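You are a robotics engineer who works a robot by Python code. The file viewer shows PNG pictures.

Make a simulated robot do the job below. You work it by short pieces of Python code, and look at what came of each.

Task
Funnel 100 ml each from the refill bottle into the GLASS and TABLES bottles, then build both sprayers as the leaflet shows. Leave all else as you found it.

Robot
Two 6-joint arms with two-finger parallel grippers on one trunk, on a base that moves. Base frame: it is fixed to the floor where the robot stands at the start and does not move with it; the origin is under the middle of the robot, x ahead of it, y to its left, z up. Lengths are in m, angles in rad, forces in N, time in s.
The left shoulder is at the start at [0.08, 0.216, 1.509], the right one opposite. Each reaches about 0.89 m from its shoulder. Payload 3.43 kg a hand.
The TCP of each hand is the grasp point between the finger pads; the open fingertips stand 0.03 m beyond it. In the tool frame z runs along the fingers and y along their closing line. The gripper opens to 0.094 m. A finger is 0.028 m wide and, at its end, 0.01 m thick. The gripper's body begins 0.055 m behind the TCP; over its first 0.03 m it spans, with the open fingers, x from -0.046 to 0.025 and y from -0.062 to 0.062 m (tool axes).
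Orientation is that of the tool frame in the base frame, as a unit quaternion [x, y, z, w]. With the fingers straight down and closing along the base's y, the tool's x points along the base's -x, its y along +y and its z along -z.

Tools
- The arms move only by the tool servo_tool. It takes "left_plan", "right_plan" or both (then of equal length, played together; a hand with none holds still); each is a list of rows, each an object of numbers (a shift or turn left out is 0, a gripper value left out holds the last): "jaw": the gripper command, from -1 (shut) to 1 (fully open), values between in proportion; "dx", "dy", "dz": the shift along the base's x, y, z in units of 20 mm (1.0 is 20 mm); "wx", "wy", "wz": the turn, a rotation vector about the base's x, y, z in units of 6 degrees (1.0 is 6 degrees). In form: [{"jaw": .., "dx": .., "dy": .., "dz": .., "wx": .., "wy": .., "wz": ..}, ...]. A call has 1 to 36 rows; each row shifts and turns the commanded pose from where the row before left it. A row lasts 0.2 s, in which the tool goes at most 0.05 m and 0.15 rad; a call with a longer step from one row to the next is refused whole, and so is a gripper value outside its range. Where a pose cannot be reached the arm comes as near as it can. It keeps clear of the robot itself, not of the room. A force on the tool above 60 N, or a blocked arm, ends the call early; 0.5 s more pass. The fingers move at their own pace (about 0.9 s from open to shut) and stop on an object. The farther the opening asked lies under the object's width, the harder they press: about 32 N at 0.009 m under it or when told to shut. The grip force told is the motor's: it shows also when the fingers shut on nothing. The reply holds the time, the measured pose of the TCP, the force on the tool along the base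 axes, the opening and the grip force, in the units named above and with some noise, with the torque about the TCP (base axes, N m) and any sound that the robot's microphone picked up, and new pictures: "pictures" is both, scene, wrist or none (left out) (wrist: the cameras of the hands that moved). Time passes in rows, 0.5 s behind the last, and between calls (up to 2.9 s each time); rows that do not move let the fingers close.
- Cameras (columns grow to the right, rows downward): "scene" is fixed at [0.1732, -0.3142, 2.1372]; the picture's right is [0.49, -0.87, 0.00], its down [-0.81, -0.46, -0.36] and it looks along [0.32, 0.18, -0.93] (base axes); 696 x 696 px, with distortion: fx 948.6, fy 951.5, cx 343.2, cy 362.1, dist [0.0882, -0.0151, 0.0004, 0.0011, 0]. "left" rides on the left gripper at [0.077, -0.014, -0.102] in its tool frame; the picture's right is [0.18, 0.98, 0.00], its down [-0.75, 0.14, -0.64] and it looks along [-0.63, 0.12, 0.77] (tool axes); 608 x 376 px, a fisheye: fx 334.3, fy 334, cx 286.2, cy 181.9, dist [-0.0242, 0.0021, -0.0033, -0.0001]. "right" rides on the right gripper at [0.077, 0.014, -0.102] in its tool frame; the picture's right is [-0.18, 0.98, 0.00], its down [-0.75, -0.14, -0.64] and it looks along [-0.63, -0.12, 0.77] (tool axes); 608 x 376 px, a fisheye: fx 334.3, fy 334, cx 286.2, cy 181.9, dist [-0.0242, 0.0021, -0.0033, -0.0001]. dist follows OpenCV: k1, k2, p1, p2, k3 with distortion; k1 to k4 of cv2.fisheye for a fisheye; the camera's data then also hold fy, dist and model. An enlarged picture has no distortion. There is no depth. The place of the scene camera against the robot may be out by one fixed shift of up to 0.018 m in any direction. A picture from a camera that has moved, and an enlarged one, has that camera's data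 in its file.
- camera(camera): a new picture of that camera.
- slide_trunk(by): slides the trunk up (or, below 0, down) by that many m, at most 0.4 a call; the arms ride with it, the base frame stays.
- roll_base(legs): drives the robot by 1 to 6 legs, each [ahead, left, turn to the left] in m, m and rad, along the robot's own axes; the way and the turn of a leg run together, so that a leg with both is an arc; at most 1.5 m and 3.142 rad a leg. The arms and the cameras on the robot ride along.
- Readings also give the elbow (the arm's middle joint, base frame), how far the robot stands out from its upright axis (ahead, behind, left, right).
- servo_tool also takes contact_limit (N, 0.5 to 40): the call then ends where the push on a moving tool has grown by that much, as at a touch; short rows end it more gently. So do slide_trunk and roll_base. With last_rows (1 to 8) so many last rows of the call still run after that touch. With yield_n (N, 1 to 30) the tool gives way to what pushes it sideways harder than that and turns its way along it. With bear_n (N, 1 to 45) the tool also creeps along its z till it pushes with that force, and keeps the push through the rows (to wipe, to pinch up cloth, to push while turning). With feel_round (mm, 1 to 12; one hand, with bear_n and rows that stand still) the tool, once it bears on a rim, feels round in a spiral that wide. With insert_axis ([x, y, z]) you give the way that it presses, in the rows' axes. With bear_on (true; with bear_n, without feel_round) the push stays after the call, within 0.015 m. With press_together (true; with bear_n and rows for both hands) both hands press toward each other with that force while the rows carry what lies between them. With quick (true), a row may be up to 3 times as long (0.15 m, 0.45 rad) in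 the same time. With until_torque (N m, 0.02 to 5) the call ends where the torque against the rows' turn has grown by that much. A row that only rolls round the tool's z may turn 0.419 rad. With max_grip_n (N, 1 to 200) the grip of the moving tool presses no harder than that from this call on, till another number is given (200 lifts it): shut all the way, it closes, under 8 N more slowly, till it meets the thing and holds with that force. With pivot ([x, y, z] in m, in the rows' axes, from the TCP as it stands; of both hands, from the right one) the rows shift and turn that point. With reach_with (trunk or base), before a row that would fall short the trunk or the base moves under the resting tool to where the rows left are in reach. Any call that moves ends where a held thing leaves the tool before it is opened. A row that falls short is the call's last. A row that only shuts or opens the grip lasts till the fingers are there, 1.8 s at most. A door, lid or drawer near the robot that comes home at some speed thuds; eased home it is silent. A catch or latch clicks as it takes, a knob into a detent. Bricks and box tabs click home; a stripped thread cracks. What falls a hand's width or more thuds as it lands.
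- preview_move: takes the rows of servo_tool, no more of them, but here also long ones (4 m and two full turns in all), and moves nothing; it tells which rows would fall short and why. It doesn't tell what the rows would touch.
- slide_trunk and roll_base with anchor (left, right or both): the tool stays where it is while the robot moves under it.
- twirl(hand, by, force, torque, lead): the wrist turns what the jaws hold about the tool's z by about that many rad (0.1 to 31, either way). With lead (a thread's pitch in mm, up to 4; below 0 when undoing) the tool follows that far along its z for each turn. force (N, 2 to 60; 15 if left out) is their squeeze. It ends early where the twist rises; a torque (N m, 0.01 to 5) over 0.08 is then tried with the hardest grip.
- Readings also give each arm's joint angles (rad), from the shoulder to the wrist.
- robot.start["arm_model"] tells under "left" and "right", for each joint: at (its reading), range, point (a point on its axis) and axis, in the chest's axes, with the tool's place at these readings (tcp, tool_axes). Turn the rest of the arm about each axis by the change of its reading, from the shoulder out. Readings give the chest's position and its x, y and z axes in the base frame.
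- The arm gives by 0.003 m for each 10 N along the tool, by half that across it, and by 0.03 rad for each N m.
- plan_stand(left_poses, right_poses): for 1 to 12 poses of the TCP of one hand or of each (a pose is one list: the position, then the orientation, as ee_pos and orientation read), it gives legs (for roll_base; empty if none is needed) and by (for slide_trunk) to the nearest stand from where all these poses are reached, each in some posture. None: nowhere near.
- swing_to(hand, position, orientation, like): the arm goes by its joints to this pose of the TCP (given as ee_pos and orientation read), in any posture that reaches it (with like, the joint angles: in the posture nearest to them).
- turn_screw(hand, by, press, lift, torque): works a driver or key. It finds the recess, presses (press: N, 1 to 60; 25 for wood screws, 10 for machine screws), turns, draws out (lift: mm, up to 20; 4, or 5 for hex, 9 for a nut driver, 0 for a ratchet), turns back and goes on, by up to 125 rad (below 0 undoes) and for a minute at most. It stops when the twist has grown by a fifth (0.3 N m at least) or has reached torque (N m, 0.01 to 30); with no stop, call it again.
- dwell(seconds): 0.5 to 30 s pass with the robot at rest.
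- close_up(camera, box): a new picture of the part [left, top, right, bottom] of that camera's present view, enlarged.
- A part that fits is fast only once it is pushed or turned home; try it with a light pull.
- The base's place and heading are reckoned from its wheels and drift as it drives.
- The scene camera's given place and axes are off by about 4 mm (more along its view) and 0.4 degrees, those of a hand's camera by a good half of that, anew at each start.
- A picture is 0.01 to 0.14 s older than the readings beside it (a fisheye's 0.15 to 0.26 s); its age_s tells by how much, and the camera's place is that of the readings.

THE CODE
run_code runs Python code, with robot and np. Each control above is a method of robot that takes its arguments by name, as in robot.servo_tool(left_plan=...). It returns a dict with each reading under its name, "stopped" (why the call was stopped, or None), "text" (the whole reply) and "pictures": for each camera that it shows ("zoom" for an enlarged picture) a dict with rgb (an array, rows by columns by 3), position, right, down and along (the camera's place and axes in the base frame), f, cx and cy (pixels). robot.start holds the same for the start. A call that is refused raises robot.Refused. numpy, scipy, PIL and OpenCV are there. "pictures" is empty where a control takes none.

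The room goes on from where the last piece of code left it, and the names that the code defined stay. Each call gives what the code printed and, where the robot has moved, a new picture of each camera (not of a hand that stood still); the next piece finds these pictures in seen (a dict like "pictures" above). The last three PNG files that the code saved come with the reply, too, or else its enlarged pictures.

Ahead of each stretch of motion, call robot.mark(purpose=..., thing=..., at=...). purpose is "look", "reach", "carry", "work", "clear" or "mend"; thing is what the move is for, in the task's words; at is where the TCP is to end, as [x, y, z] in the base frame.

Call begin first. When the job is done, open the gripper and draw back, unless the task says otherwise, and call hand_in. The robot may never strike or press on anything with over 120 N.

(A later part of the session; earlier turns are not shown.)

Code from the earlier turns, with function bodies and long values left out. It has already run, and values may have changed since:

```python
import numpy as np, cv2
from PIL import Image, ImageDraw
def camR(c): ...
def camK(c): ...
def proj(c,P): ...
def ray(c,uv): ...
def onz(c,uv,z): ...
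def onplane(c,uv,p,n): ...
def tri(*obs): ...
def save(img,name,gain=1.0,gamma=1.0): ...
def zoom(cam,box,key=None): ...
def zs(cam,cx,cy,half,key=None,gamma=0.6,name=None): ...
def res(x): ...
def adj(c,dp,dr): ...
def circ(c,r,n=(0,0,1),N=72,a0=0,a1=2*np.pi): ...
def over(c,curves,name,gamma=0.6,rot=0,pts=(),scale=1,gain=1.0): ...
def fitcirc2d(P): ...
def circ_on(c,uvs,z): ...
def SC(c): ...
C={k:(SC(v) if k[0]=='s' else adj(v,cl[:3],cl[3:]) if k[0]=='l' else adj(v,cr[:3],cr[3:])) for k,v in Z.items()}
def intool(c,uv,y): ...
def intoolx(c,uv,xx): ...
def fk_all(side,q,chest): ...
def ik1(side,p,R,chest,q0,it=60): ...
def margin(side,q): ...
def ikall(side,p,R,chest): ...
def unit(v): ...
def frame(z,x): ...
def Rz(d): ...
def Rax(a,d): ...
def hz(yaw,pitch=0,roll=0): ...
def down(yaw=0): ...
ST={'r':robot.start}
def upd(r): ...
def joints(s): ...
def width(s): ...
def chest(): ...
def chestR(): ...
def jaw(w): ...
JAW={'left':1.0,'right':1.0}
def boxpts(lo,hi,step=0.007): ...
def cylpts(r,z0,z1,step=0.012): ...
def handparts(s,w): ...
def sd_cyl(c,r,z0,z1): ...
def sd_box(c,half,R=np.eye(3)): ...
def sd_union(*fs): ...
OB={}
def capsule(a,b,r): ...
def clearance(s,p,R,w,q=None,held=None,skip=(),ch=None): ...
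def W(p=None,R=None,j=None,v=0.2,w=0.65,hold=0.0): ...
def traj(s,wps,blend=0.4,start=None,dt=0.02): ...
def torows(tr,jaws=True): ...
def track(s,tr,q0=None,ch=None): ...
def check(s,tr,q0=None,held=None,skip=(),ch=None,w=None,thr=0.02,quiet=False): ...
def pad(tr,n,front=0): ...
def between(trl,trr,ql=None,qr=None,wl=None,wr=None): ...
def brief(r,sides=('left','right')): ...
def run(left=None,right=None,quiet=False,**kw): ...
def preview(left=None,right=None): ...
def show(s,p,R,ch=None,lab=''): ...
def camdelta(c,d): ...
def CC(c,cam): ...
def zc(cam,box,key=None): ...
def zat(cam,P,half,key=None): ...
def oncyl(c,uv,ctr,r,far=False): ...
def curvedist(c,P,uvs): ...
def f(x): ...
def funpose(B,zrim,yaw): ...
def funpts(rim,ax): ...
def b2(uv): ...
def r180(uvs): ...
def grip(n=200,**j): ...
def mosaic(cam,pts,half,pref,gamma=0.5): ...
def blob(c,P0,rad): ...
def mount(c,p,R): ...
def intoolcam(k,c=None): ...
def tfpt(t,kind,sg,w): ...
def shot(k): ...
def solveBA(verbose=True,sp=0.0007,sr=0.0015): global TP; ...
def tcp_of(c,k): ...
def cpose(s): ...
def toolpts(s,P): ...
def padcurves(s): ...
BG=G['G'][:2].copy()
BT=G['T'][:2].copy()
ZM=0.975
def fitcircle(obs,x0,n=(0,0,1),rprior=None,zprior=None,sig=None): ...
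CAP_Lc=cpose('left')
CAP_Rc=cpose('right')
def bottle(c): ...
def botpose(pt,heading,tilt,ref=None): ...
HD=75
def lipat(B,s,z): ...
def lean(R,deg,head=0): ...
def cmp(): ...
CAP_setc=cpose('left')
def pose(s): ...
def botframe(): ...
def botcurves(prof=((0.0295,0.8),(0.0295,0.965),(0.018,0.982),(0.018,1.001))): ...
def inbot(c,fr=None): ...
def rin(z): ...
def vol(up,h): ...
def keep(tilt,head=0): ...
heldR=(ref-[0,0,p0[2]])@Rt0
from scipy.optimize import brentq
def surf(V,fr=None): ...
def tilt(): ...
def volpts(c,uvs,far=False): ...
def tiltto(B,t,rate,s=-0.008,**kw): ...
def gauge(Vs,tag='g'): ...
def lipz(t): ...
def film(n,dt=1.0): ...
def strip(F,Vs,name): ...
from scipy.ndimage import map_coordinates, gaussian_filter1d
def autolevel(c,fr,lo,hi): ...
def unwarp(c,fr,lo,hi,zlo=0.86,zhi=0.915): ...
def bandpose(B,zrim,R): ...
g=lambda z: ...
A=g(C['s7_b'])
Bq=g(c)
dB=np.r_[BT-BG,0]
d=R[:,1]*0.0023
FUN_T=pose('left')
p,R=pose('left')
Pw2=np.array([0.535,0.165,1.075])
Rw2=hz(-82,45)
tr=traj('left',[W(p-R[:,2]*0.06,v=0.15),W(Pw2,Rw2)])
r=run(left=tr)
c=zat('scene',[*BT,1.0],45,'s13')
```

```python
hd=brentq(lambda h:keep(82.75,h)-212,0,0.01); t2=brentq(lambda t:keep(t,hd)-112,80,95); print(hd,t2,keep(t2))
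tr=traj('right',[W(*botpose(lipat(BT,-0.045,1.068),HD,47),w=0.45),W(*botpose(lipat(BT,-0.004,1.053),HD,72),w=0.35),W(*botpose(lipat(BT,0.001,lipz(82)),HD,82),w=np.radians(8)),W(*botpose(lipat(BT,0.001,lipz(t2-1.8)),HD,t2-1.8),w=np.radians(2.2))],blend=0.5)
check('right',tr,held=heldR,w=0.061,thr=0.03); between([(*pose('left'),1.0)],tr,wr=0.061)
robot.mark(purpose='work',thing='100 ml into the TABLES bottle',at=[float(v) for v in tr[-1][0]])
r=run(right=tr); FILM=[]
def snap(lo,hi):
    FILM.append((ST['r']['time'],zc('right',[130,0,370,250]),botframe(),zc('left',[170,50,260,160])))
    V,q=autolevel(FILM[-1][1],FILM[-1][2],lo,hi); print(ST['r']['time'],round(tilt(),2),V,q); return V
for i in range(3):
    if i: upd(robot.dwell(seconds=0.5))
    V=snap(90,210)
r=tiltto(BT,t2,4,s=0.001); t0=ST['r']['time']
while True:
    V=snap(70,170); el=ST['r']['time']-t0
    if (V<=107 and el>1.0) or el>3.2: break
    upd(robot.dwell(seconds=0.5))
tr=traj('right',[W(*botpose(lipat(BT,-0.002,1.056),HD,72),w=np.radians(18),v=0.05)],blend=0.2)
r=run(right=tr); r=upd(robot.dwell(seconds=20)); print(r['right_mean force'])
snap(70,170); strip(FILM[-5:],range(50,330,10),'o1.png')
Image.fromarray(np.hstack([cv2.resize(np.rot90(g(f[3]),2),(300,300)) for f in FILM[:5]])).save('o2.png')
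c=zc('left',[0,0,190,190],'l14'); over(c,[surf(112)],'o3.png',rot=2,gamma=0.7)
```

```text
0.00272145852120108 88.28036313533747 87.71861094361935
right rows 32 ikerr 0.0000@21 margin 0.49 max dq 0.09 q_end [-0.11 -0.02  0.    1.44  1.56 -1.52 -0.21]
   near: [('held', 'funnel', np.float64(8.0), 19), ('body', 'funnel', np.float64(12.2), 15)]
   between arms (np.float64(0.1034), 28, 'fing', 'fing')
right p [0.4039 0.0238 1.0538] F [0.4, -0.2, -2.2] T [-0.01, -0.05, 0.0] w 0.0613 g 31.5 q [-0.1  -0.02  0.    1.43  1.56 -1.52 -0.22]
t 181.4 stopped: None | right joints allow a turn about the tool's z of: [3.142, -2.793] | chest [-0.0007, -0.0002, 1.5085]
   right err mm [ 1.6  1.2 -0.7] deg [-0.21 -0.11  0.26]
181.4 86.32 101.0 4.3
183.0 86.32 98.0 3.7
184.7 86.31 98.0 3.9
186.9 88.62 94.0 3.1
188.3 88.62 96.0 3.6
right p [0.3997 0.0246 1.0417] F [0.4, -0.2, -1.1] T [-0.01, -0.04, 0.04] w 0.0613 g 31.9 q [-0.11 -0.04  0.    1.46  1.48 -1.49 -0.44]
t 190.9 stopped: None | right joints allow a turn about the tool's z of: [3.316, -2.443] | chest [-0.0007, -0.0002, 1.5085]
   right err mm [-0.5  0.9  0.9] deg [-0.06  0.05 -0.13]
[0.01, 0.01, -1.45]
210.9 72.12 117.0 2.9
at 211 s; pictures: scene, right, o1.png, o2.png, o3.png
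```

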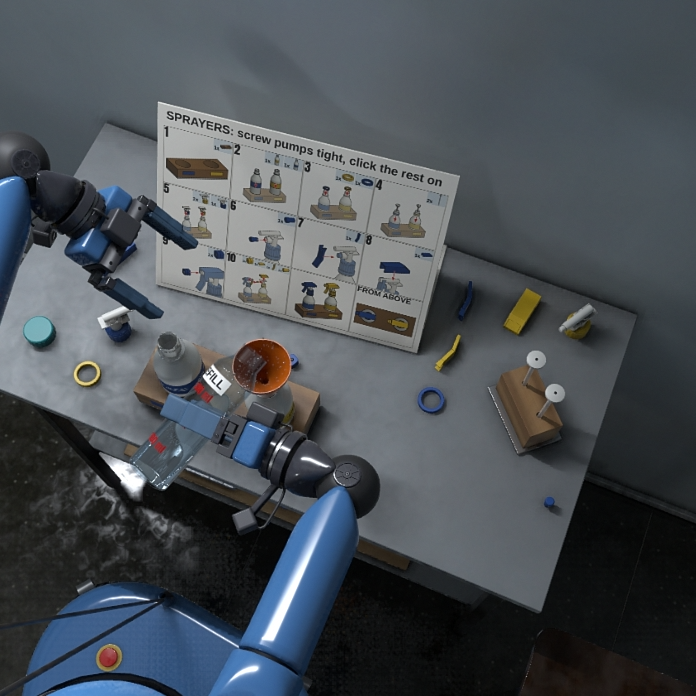

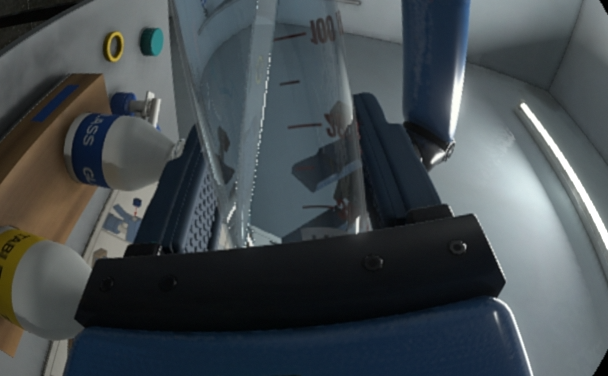

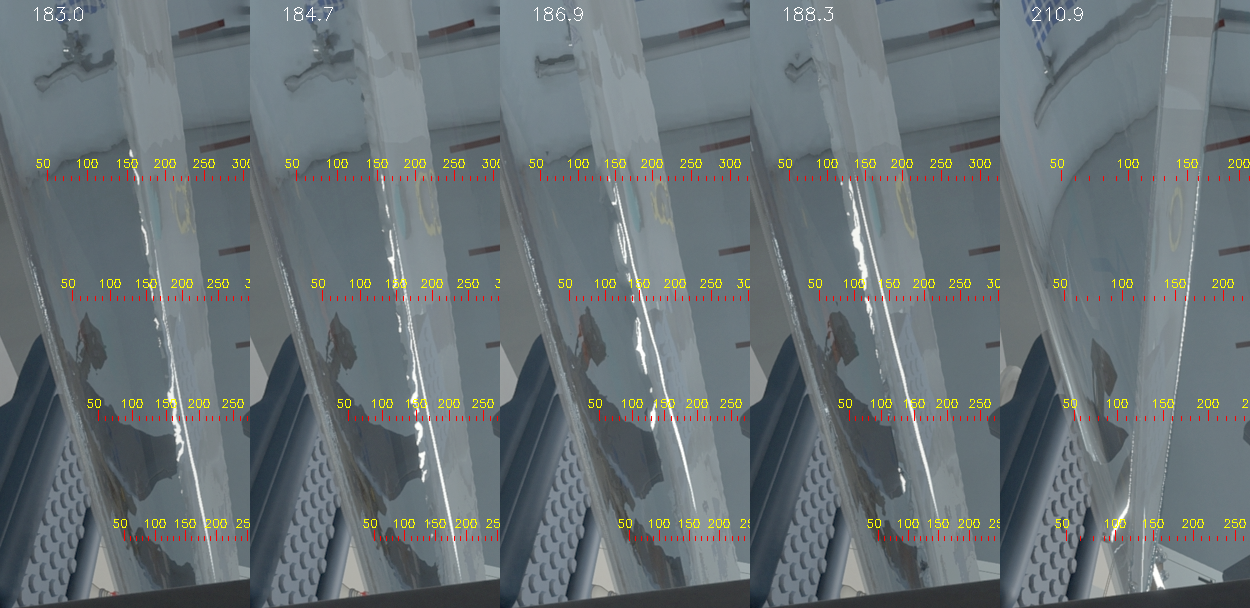

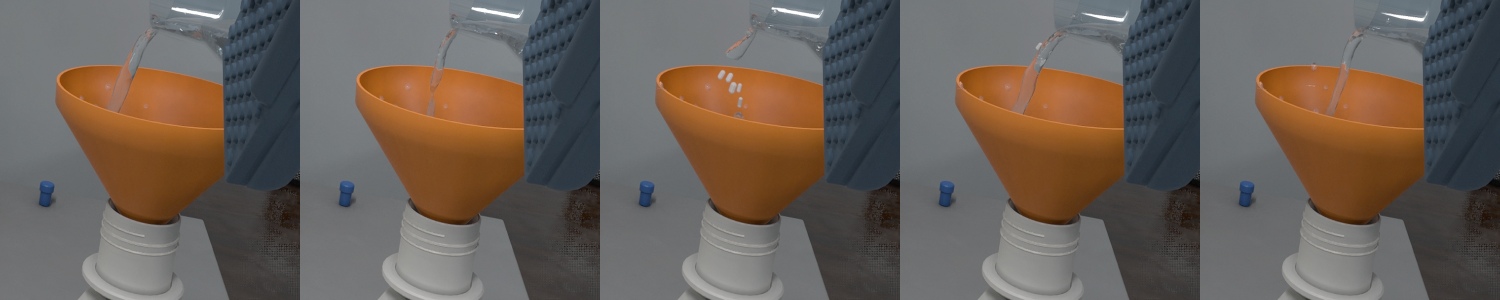

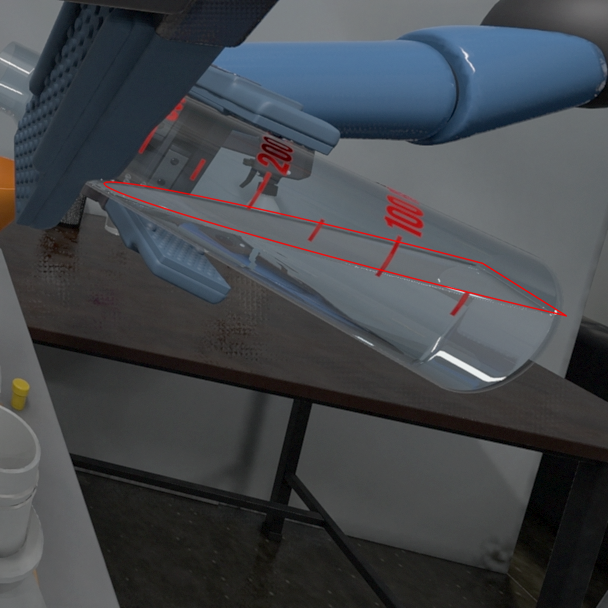

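```python
Pb2,Rb2=botpose(lipat(BT,-0.092,1.065),HD,15)
tr=traj('right',[W(*botpose(lipat(BT,-0.045,1.066),HD,45),w=0.45),W(Pb2,Rb2,w=0.4)],blend=0.8)
check('right',tr,held=heldR,w=0.061,thr=0.02)
robot.mark(purpose='clear',thing='refill bottle',at=[float(v) for v in Pb2])
r=run(right=tr); r=upd(robot.dwell(seconds=20)); print(r['right_mean force'],tilt())
o,Rb=botframe(); c=zc('left',[20,0,130,80],'l15_b'); save(np.rot90(c['rgb'],2),'a.png',gamma=0.6)
c=zc('right',[190,0,380,150],'r15'); over(c,[surf(112)],'o1.png',rot=2)
```

```text
right rows 16 ikerr 0.0000@16 margin 0.53 max dq 0.09 q_end [-0.22 -0.2   0.    1.53  1.34 -1.13 -1.43]
   near: [('body', 'funnel', np.float64(9.6), 0), ('held', 'funnel', np.float64(11.6), 1)]
right p [0.3708 0.0313 0.9692] F [0.8, 0.5, -1.2] T [-0.01, -0.01, 0.0] w 0.0613 g 31.2 q [-0.21 -0.2   0.    1.52  1.34 -1.14 -1.43]
t 214.3 stopped: None | right joints allow a turn about the tool's z of: [4.363, -1.571] | chest [-0.0009, -0.0002, 1.5085]
   right err mm [-0.  -0.1 -0.1] deg [0.01 0.03 0.1 ]
[0.02, 0.0, -1.44] 15.061382490445672
at 234 s; pictures: scene, right, a.png, o1.png
```

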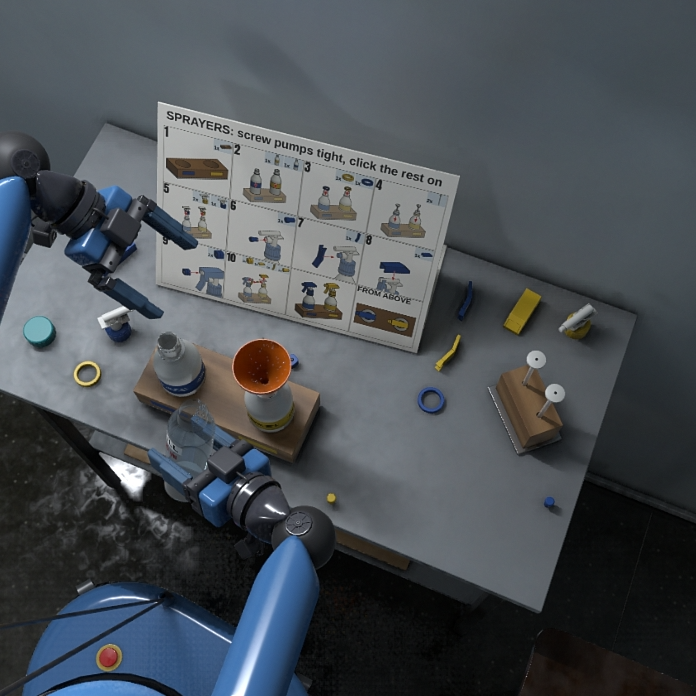

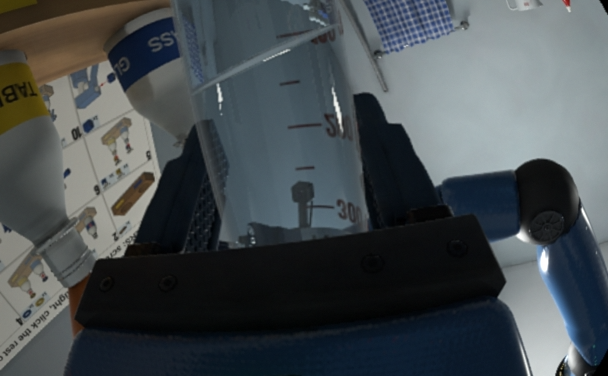

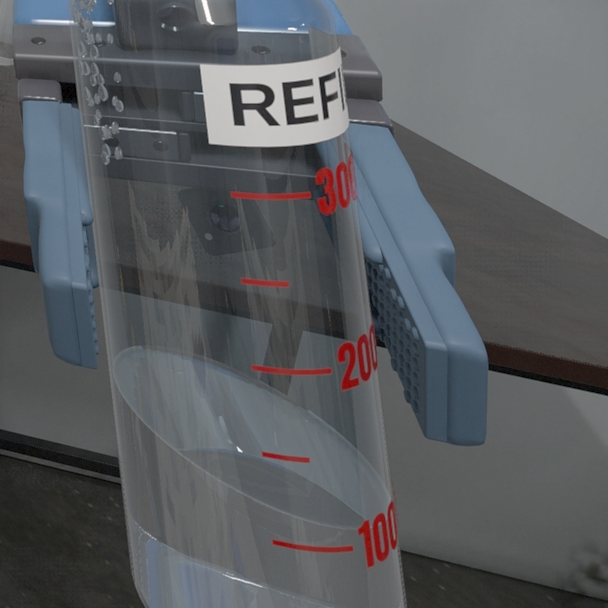

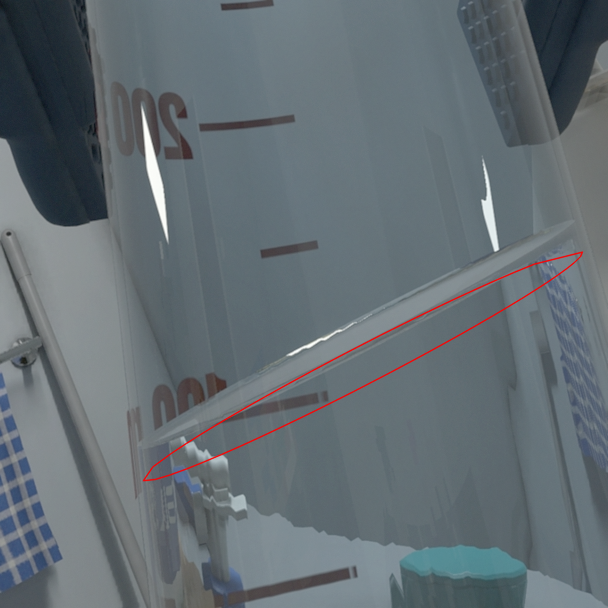

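```python
pl,Rl=pose('left'); Pc=CAP_setc[0].copy(); Rc=down(20)
trL=traj('left',[W([0.49,0.30,1.04],lean(down(-35),20,-30),jaw(0.07)),W(Pc+[0,0,0.13],down(10),jaw(0.07)),W(Pc+[0,0,0.045],Rc,v=0.15)])
qL=check('left',trL,thr=0.03)
trR=traj('right',[W([0.39,-0.10,0.96],CAP_Rc[1],v=0.12),W(CAP_Rc[0]+[-0.02,0,0.025],v=0.12),W(CAP_Rc[0],v=0.08)],blend=0.6)
qR=check('right',trR,held=heldR,w=0.061,thr=0.03)
robot.mark(purpose='reach',thing='cap of the refill bottle',at=[float(v) for v in Pc])
r=run(left=trL,right=trR); r=upd(robot.dwell(seconds=0.5))
c=zat('left',Pc-[0,0,0.018],60,'l16'); over(c,[circ([*Pc[:2],0.8205],0.0218)]+padcurves('left'),'o1.png')
o,Rb=botframe(); c=zat('scene',o+Rb@[0,0,0.997],30,'s16'); over(c,botcurves(((0.0175,0.997),)),'o2.png',gamma=0.8)
```

```text
left rows 19 ikerr 0.0000@17 margin 0.20 max dq 0.10 q_end [ 0.41  0.14  0.    1.33  0.   -1.47 -0.06]
   near: [('fing', 'bpump', np.float64(27.1), 18)]
right rows 15 ikerr 0.0000@15 margin 0.76 max dq 0.07 q_end [ 0.24 -0.09  0.    1.25  1.46 -0.95 -1.86]
   near: [('held', 'ypiston', np.float64(16.3), 13), ('held', 'table', np.float64(25.3), 15)]
left p [0.4444 0.3735 0.8843] F [0.0, -0.5, 0.9] T [-0.01, -0.01, -0.03] w 0.0699 g 0.1 q [ 0.41  0.13  0.    1.35  0.   -1.48 -0.06]
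right p [ 0.4922 -0.1473  0.9175] F [-0.3, 0.3, -1.3] T [-0.02, 0.03, -0.01] w 0.0613 g 31.4 q [ 0.25 -0.09  0.    1.24  1.46 -0.96 -1.86]
t 238.5 stopped: None | left joints allow a turn about the tool's z of: [2.793, -2.967] / right joints allow a turn about the tool's z of: [4.887, -1.047] | chest [-0.0007, -0.0002, 1.5085]
   left err mm [1.5 0.  1.9] deg [-0.07 -0.04 -0.25]
   right err mm [ 0.2 -1.8 -1.1] deg [-0.07  0.07  0.23]
at 239 s; pictures: scene, right, left, o1.png, o2.png
```

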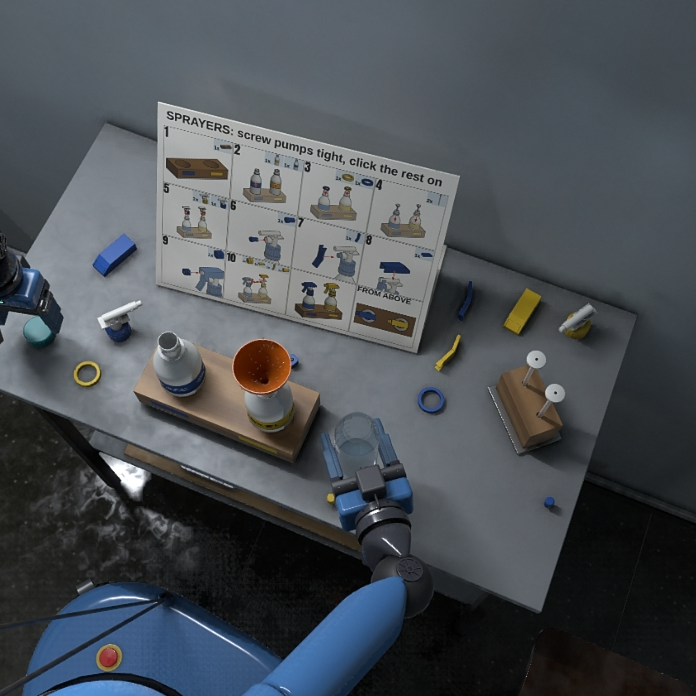

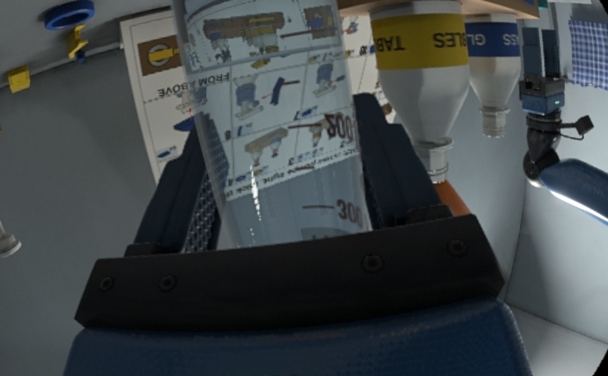

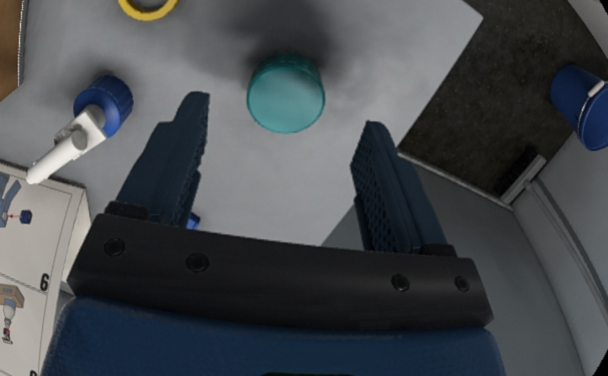

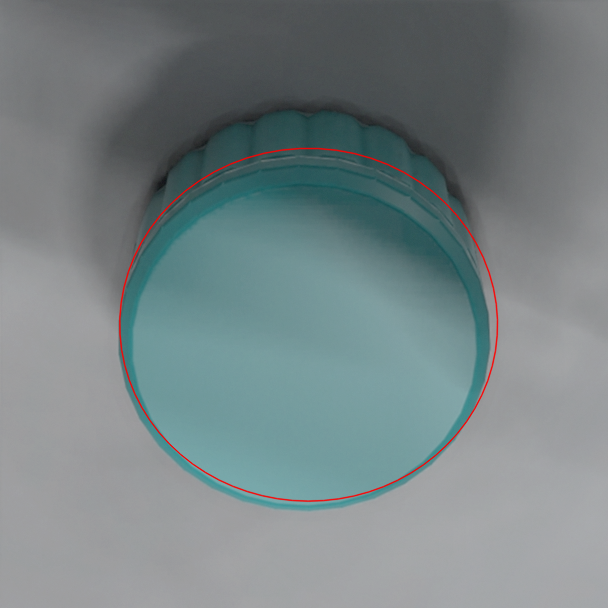

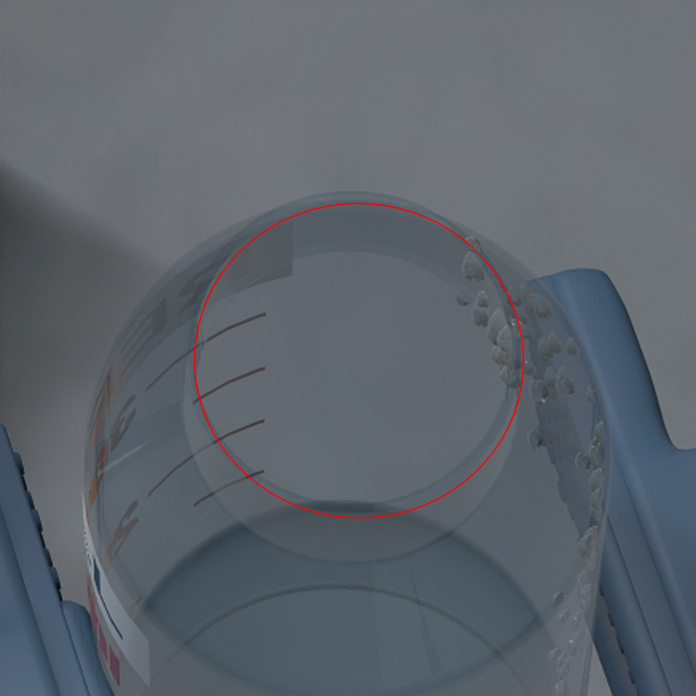

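```python
def edges(c,P,d=8,sm=1.0,minq=2.0,sign=0):
    "strongest colour edge across a projected curve"
    uv=proj(c,P); t=np.gradient(uv,axis=0); n=np.c_[t[:,1],-t[:,0]]; n/=np.linalg.norm(n,axis=1)[:,None]+1e-12
    im=cv2.GaussianBlur(np.sqrt(c['rgb'].astype(np.float32)/255)*255,(0,0),sm); s=np.arange(-d,d+0.01,0.5); out=[]; H,Wd=im.shape[:2]
    for u,m in zip(uv,n):
        q=u+np.outer(s,m)
        if q.min()<1 or q[:,0].max()>Wd-2 or q[:,1].max()>H-2: continue
        pr=np.stack([map_coordinates(im[...,k],[q[:,1],q[:,0]],order=1) for k in range(3)],1); gr=np.gradient(pr,axis=0)*2; gm=np.linalg.norm(gr,axis=1)
        if sign: gm=gm*(np.sign(gr.sum(1))==sign)
        i=gm.argmax()
        if gm[i]>minq and 0<i<len(s)-1:
            w=gm[max(0,i-2):i+3]; out.append(u+m*(s[max(0,i-2):i+3]@w/w.sum()))
    return np.array(out)
c=C['l16']
x=fitcircle([(c,[(119,340),(140,425),(215,490),(305,511),(400,488),(465,428),(490,340),(470,262),(400,190),(305,166),(200,196),(137,268)])],[*Pc[:2],0.82,0.0214],rprior=(0.0214,0.0001),zprior=(0.8205,0.001))
p,R=pose('left'); print(R.T@(x[:3]-p))
zc('left',[15,60,150,195],'l16_pump'); save(C['l16_pump']['rgb'],'a.png',gamma=0.6)
tgt=np.r_[x[:2],x[2]+0.0145]
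r=run(left=traj('left',[W(tgt,j=jaw(0.06),v=0.08)],blend=0.3)); r=grip(left=-1.0); r=upd(robot.dwell(seconds=0.5))
c=zc('left',[225,70,345,190],'l17'); p,R=pose('left'); over(c,[circ(p+R@[0,0,0.0145],0.0214)],'o1.png')
```

```text
circle [0.4463 0.3751 0.8215 0.0215] [-0.1  2.1  0.  -0.3  0.4  0.5 -0.4 -0.5  0.7  0.4  0.3 -1.1  0.6  1. ]
[0.0001 0.0006 0.0613]
left p [0.4456 0.3742 0.8364] F [0.1, 1.0, 0.0] T [0.01, 0.01, 0.02] w 0.0601 g 0.2 q [ 0.41  0.18  0.    1.13  0.   -1.31 -0.07]
t 240.4 stopped: None | left joints allow a turn about the tool's z of: [2.793, -2.967] | chest [-0.0008, -0.0002, 1.5085]
   left err mm [ 0.  -0.3 -0.9] deg [-0.    0.07  0.08]
left p [0.4448 0.3738 0.8364] F [-0.6, 0.6, 1.6] T [-0.02, 0.04, -0.02] w 0.0431 g 31.8 q [ 0.41  0.18  0.    1.13  0.   -1.31 -0.06]
t 241.8 stopped: None | left joints allow a turn about the tool's z of: [2.793, -2.967] | chest [-0.001, -0.0003, 1.5085]
at 242 s; pictures: scene, left, a.png, o1.png
```

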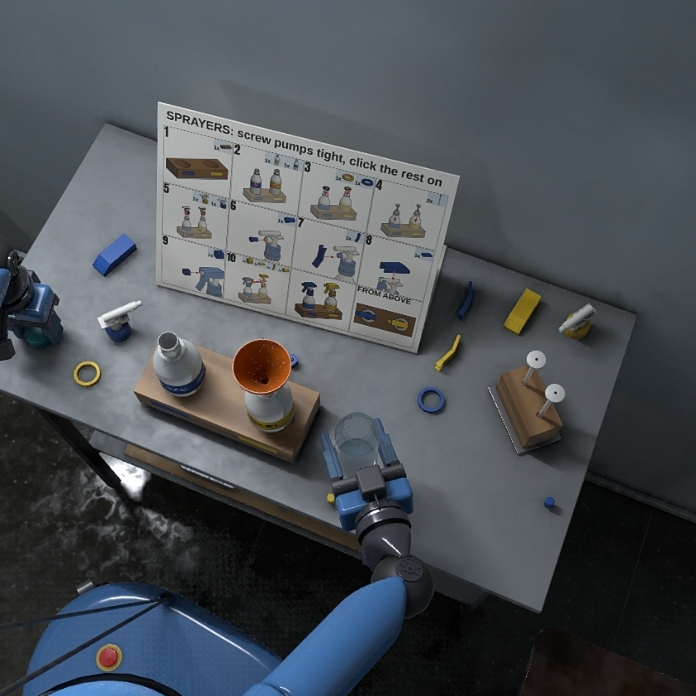

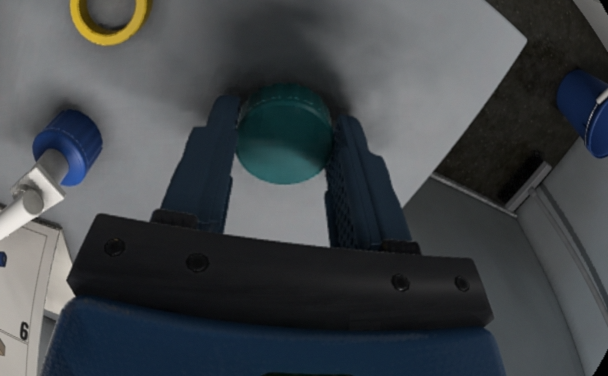

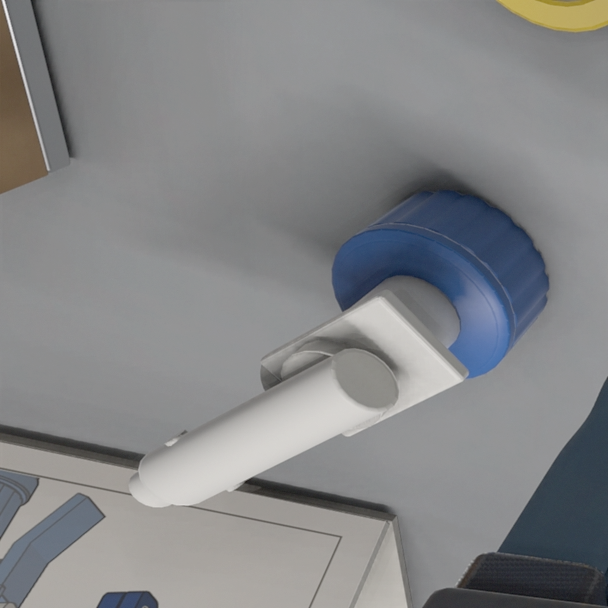

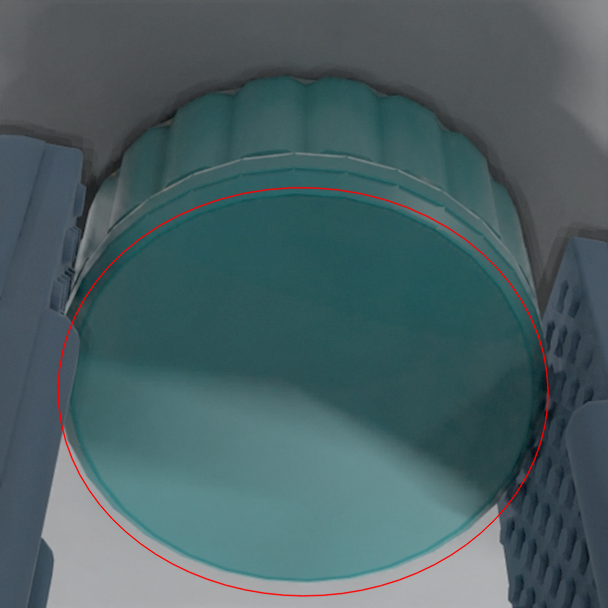

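```python
zc('left',[0,100,120,250],'l17_pump'); zc('left',[55,0,165,60],'l17_ring')
del OB['cap']; pl,Rl=pose('left'); pr,_=pose('right')
Uc=CAP_Lc[0][:2]+(pr-CAP_Rc[0])[:2]
trL=traj('left',[W(pl+[0,0,0.12]),W([0.46,0.28,1.07],lean(down(50),15)),W([0.48,0.02,1.10],lean(down(90),15,-20)),W(np.r_[Uc,1.095],down(118)),W(np.r_[Uc,1.074],v=0.06)])
check('left',trL,held=cylpts(0.022,0.014,0.037,0.006),w=0.043,thr=0.035); pv=preview(left=trL)
robot.mark(purpose='carry',thing='cap of the refill bottle',at=[float(v) for v in np.r_[Uc,1.05]])
r=run(left=trL); r=upd(robot.dwell(seconds=0.5))
p,R=pose('left'); c=zc('left',[220,20,350,150],'l18'); o,Rb=botframe()
over(c,[circ(p+R@[0,0,0.0365],0.0214)]+botcurves(((0.0178,0.9995),(0.0178,0.980),(0.0295,0.961))),'o1.png')
c=zat('scene',o+Rb@[0,0,0.997],30,'s18'); over(c,[circ(p+R@[0,0,0.0365],0.0214)]+botcurves(((0.0178,0.9995),(0.0178,0.980),(0.0295,0.961))),'o2.png',gamma=0.7)
```

```text
left rows 23 ikerr 0.0000@3 margin 0.08 max dq 0.20 q_end [-0.72  0.59  0.    1.25  0.   -1.84  2.78]
   near: [('held', 'table', np.float64(-2.4), 0), ('fing', 'table', np.float64(4.6), 0), ('body', 'bpump', np.float64(31.1), 0), ('fing', 'bpump', np.float64(33.7), 0)]
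   preview: every row is in reach
left p [ 0.4889 -0.1466  1.077 ] F [-0.3, -0.4, -0.8] T [-0.02, 0.0, -0.01] w 0.0431 g 31.7 q [-0.73  0.59  0.    1.27 -0.01 -1.86  2.79]
t 247.8 stopped: None | left joints allow a turn about the tool's z of: [5.76, -0.175] | chest [-0.0007, -0.0003, 1.5085]
   left err mm [-2.   0.4  0.8] deg [0.39 0.02 0.01]
at 248 s; pictures: scene, left, o1.png, o2.png
```

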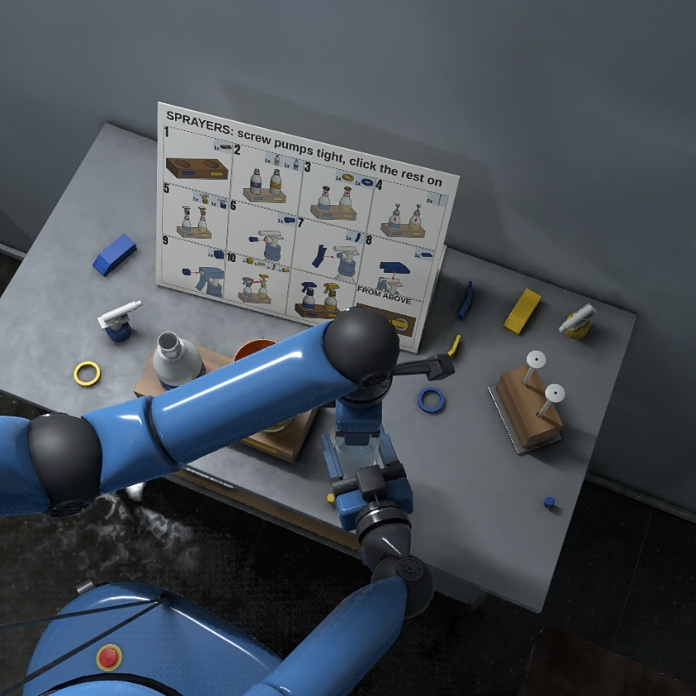

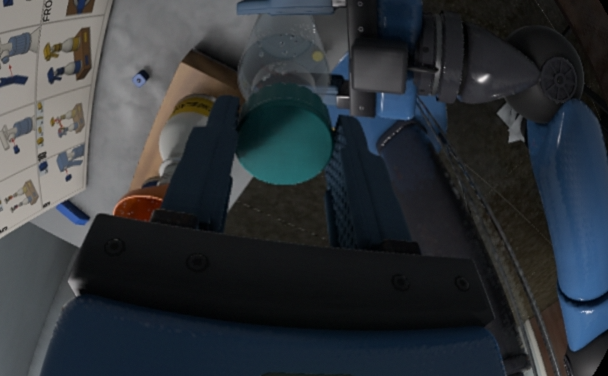

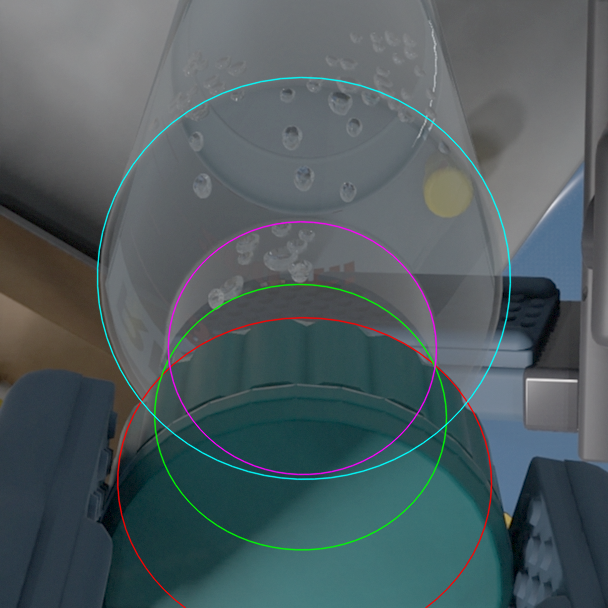

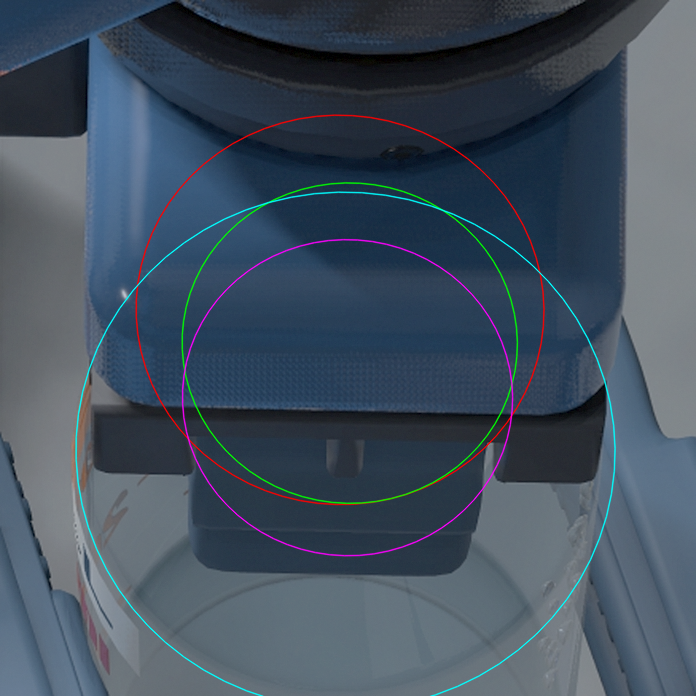

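```python
p,R=pose('left'); o,Rb=botframe(); print(o+Rb@[0,0,1.0],p,Rb[:,2],R[:,2])
d=np.array([0.001,-0.0004,0])
r=run(left=traj('left',[W(p+d+[0,0,-0.008],down(118),v=0.025),W(p+d+[0,0,-0.034],v=0.02)],blend=0),contact_limit=4); brief(r,('right',)); print(pose('left')[0],pose('right')[0],CAP_Lc[0],CAP_Rc[0])
c=zc('left',[220,20,350,150],'l19'); save(c['rgb'],'a.png',gamma=0.6)
```

```text
[ 0.4907 -0.1463  1.0243] [ 0.4894 -0.1459  1.0747] [-0.0017  0.0038  1.    ] [-0.0009  0.0074 -1.    ]
left p [ 0.4899 -0.1488  1.0466] F [0.9, 0.1, 0.4] T [0.01, -0.03, 0.0] w 0.0431 g 31.8 q [-0.73  0.58  0.    1.2  -0.   -1.77  2.79]
t 250.8 stopped: stopped in row 9 (left hand): the force on the tool changed by as much as was asked; the commanded pose now lies on the row's line, as far along as the tool got | left joints allow a turn about the tool's z of: [5.76, -0.175] / stopped in row 9 (left hand): the force on the tool changed by as much as was asked; the commanded pose now lies on the row's line, as far along as the tool got | chest [-0.0008, -0.0004, 1.5085]
   left err mm [0.5 0.2 5.1] deg [ 0.09 -0.24  0.16]
right p [ 0.491  -0.1472  0.9177] F [1.0, -0.7, -1.5] T [0.04, 0.06, 0.0] w 0.0613 g 31.7 q [ 0.25 -0.09  0.    1.24  1.46 -0.96 -1.86]
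t 250.8 stopped: stopped in row 9 (left hand): the force on the tool changed by as much as was asked; the commanded pose now lies on the row's line, as far along as the tool got | left joints allow a turn about the tool's z of: [5.76, -0.175] / stopped in row 9 (left hand): the force on the tool changed by as much as was asked; the commanded pose now lies on the row's line, as far along as the tool got | chest [-0.0008, -0.0004, 1.5085]
[ 0.4908 -0.1461  1.0457] [ 0.4896 -0.1472  0.9184] [ 0.4913 -0.1445  1.0433] [ 0.4906 -0.1447  0.9201]
at 251 s; pictures: scene, left, a.png
```

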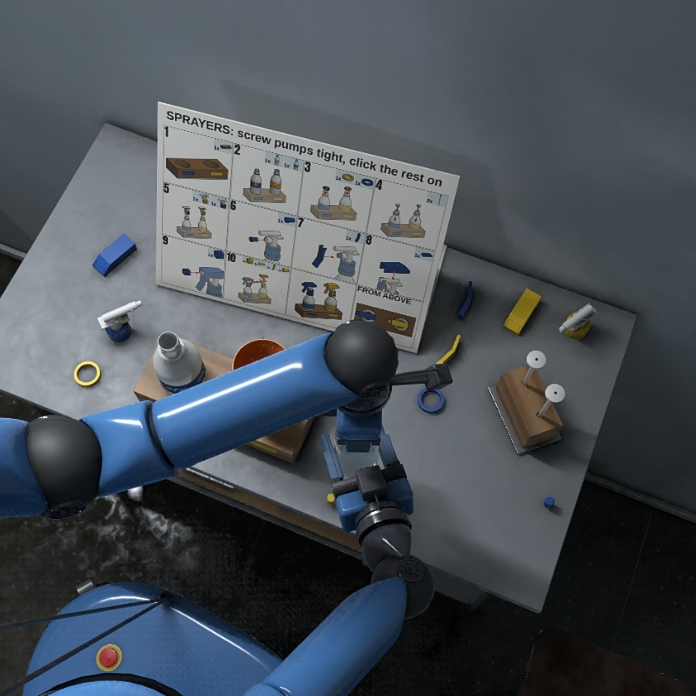

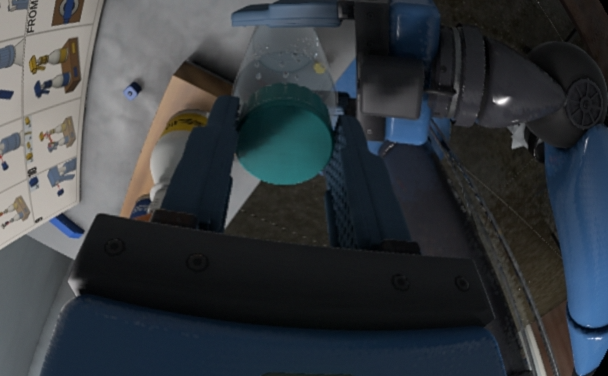

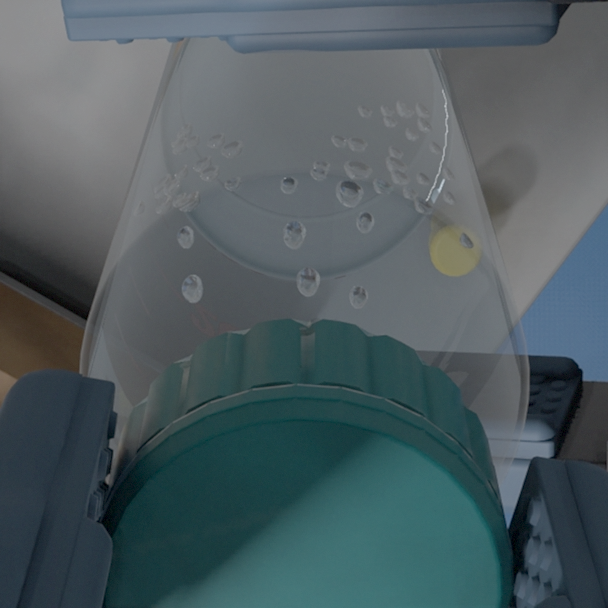

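```python
def roll(s,ang,step=0.3,axis=(0,0,-1),**kw):
    n=int(np.ceil(abs(ang)/step-1e-9)); w=unit(axis)*ang/n/np.radians(6)
    R0=pose(s)[1]; q0=joints(s)[6]
    r=upd(robot.servo_tool(**{s+'_plan':[dict(wx=float(w[0]),wy=float(w[1]),wz=float(w[2]))]*n},**kw)); brief(r)
    print('   turned',round(abs(joints(s)[6]-q0),3),'cam z',pose('left')[0],pose('right')[0]); return r
robot.mark(purpose='work',thing='cap of the refill bottle',at=[float(v) for v in pose('left')[0]-[0,0,0.004]])
r=roll('left',5.6,0.3,bear_n=5,until_torque=0.4)
```

```text
left p [ 0.491  -0.1475  1.0442] F [0.6, 1.0, 5.7] T [0.03, -0.17, -0.01] w 0.0431 g 32.0 q [-0.73  0.57  0.    1.19 -0.   -1.76 -2.82]
right p [ 0.4897 -0.1486  0.9167] F [-0.7, -1.2, -6.4] T [0.06, 0.04, 0.0] w 0.0613 g 30.9 q [ 0.25 -0.09  0.    1.24  1.46 -0.96 -1.86]
t 255.1 stopped: None | left joints allow a turn about the tool's z of: [0.175, -5.76] | chest [-0.0006, -0.0004, 1.5085]
   turned 5.604 cam z [ 0.4901 -0.1461  1.0409] [ 0.4899 -0.1462  0.9179]
at 255 s; pictures: scene, left
```

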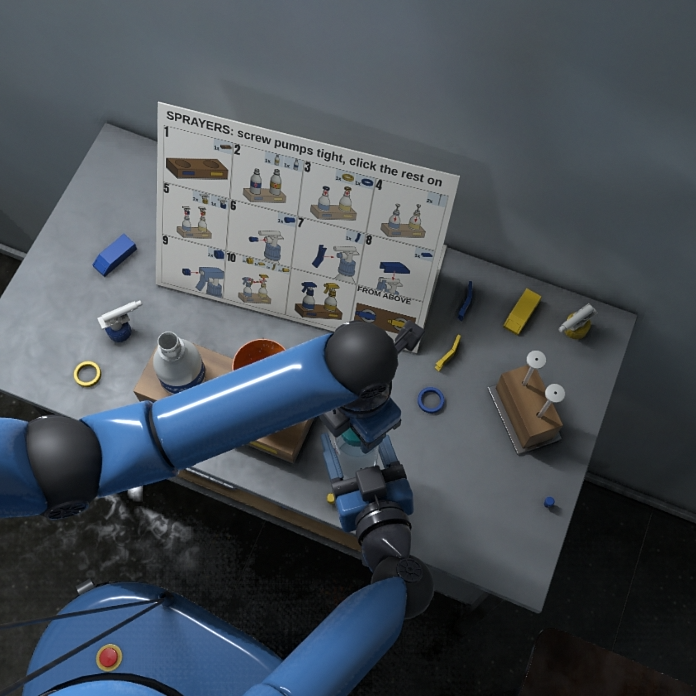

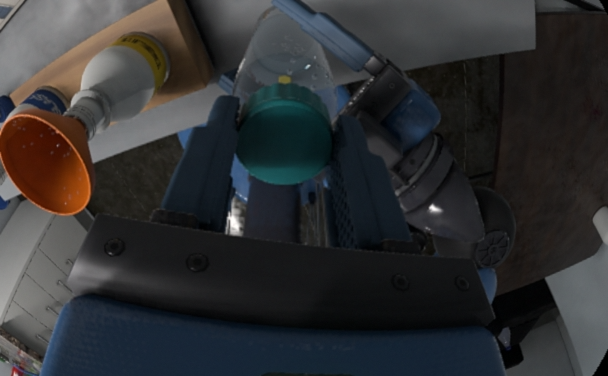

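```python
def regrip_rows(s,back,wopen,step=0.41,dz=0.0):
    n=int(np.ceil(abs(back)/step)); w=back/n/np.radians(6)
    rows=[dict(jaw=jaw(wopen))]+[dict(wz=float(w),dz=float(dz/0.02/n))]*n+[dict(jaw=-1.0)]
    r=upd(robot.servo_tool(**{s+'_plan':rows})); JAW[s]=-1.0; brief(r); return r
r=regrip_rows('left',4.0,0.054,step=0.4)
r=roll('left',3.9,0.15,bear_n=4,until_torque=0.5)
```

```text
left p [ 0.4893 -0.1486  1.0412] F [-0.7, 0.6, 0.7] T [0.02, 0.0, 0.03] w 0.0427 g 32.2 q [-0.72  0.58  0.    1.18  0.   -1.76  1.19]
right p [ 0.49   -0.1485  0.9172] F [0.8, -0.6, -1.8] T [0.05, 0.07, 0.01] w 0.0613 g 31.1 q [ 0.25 -0.08  0.    1.24  1.46 -0.96 -1.86]
t 259.0 stopped: None | left joints allow a turn about the tool's z of: [4.189, -1.745] | chest [-0.0007, -0.0004, 1.5085]
left p [ 0.4914 -0.1495  1.0394] F [0.1, 0.3, 1.5] T [0.0, 0.03, -0.13] w 0.0427 g 31.8 q [-0.73  0.58  0.    1.17 -0.01 -1.75 -1.09]
right p [ 0.4901 -0.1488  0.917 ] F [-0.1, -0.7, -3.1] T [0.09, 0.0, 0.09] w 0.0613 g 31.6 q [ 0.25 -0.09  0.    1.24  1.47 -0.95 -1.87]
t 262.9 stopped: stopped in row 16 (left hand): the torque grew by the amount asked; the commanded pose is now the measured one | left joints allow a turn about the tool's z of: [1.92, -4.014] / stopped in row 16 (left hand): the torque grew by the amount asked; the commanded pose is now the measured one | chest [-0.0007, -0.0004, 1.5085]
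   turned 2.277 cam z [ 0.4903 -0.1475  1.038 ] [ 0.4901 -0.1467  0.9181]
at 263 s; pictures: scene, left
```

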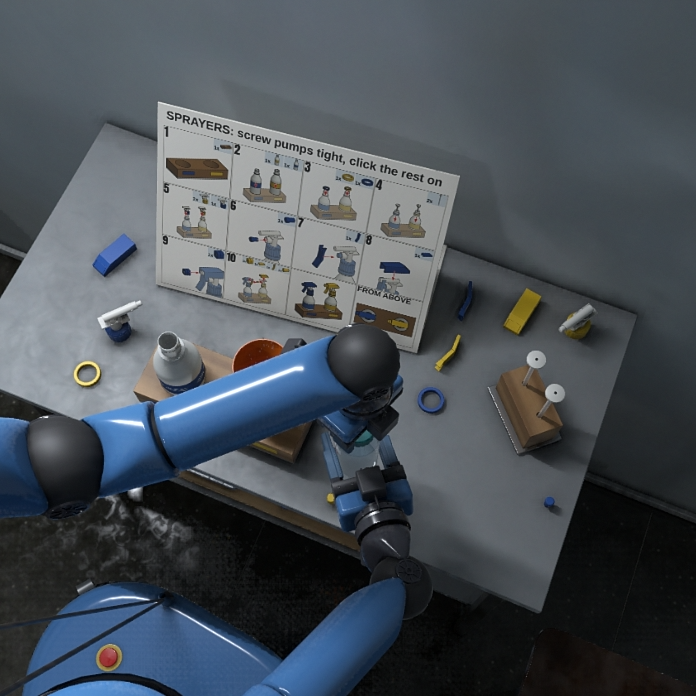

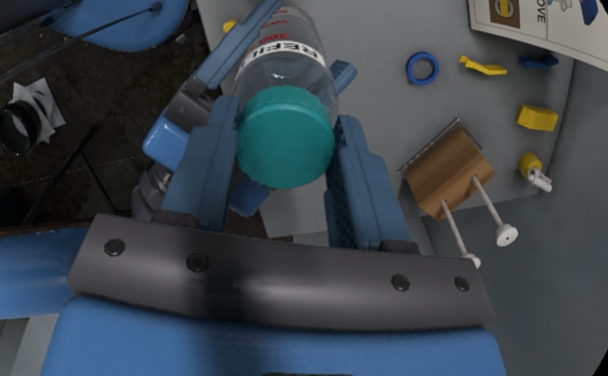

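```python
zc('left',[395,35,575,115],'l20_a'); zc('left',[490,90,575,205],'l20_b'); zc('left',[420,170,530,280],'l20_c')
save(C['l20_a']['rgb'],'a.png',gamma=0.6); save(C['l20_b']['rgb'],'b.png',gamma=0.6); save(C['l20_c']['rgb'],'c.png',gamma=0.6)
r=roll('left',0.36,0.03,until_torque=0.6)
```

```text
left p [ 0.4905 -0.1483  1.0398] F [0.3, 0.4, -0.4] T [0.01, -0.03, 0.1] w 0.0427 g 32.0 q [-0.73  0.57  0.    1.18 -0.01 -1.75 -1.12]
right p [ 0.4911 -0.1475  0.9175] F [-1.2, -0.3, -1.5] T [0.0, -0.01, -0.03] w 0.0613 g 31.3 q [ 0.24 -0.1   0.    1.26  1.48 -0.92 -1.86]
t 264.1 stopped: stopped in row 4 (left hand): the torque grew by the amount asked; the commanded pose is now the measured one | left joints allow a turn about the tool's z of: [1.745, -4.014] / stopped in row 4 (left hand): the torque grew by the amount asked; the commanded pose is now the measured one | chest [0.001, -0.001, 1.5089]
   turned 0.034 cam z [ 0.4907 -0.148   1.0379] [ 0.4912 -0.1469  0.9181]
at 264 s; pictures: scene, a.png, b.png, c.png
```

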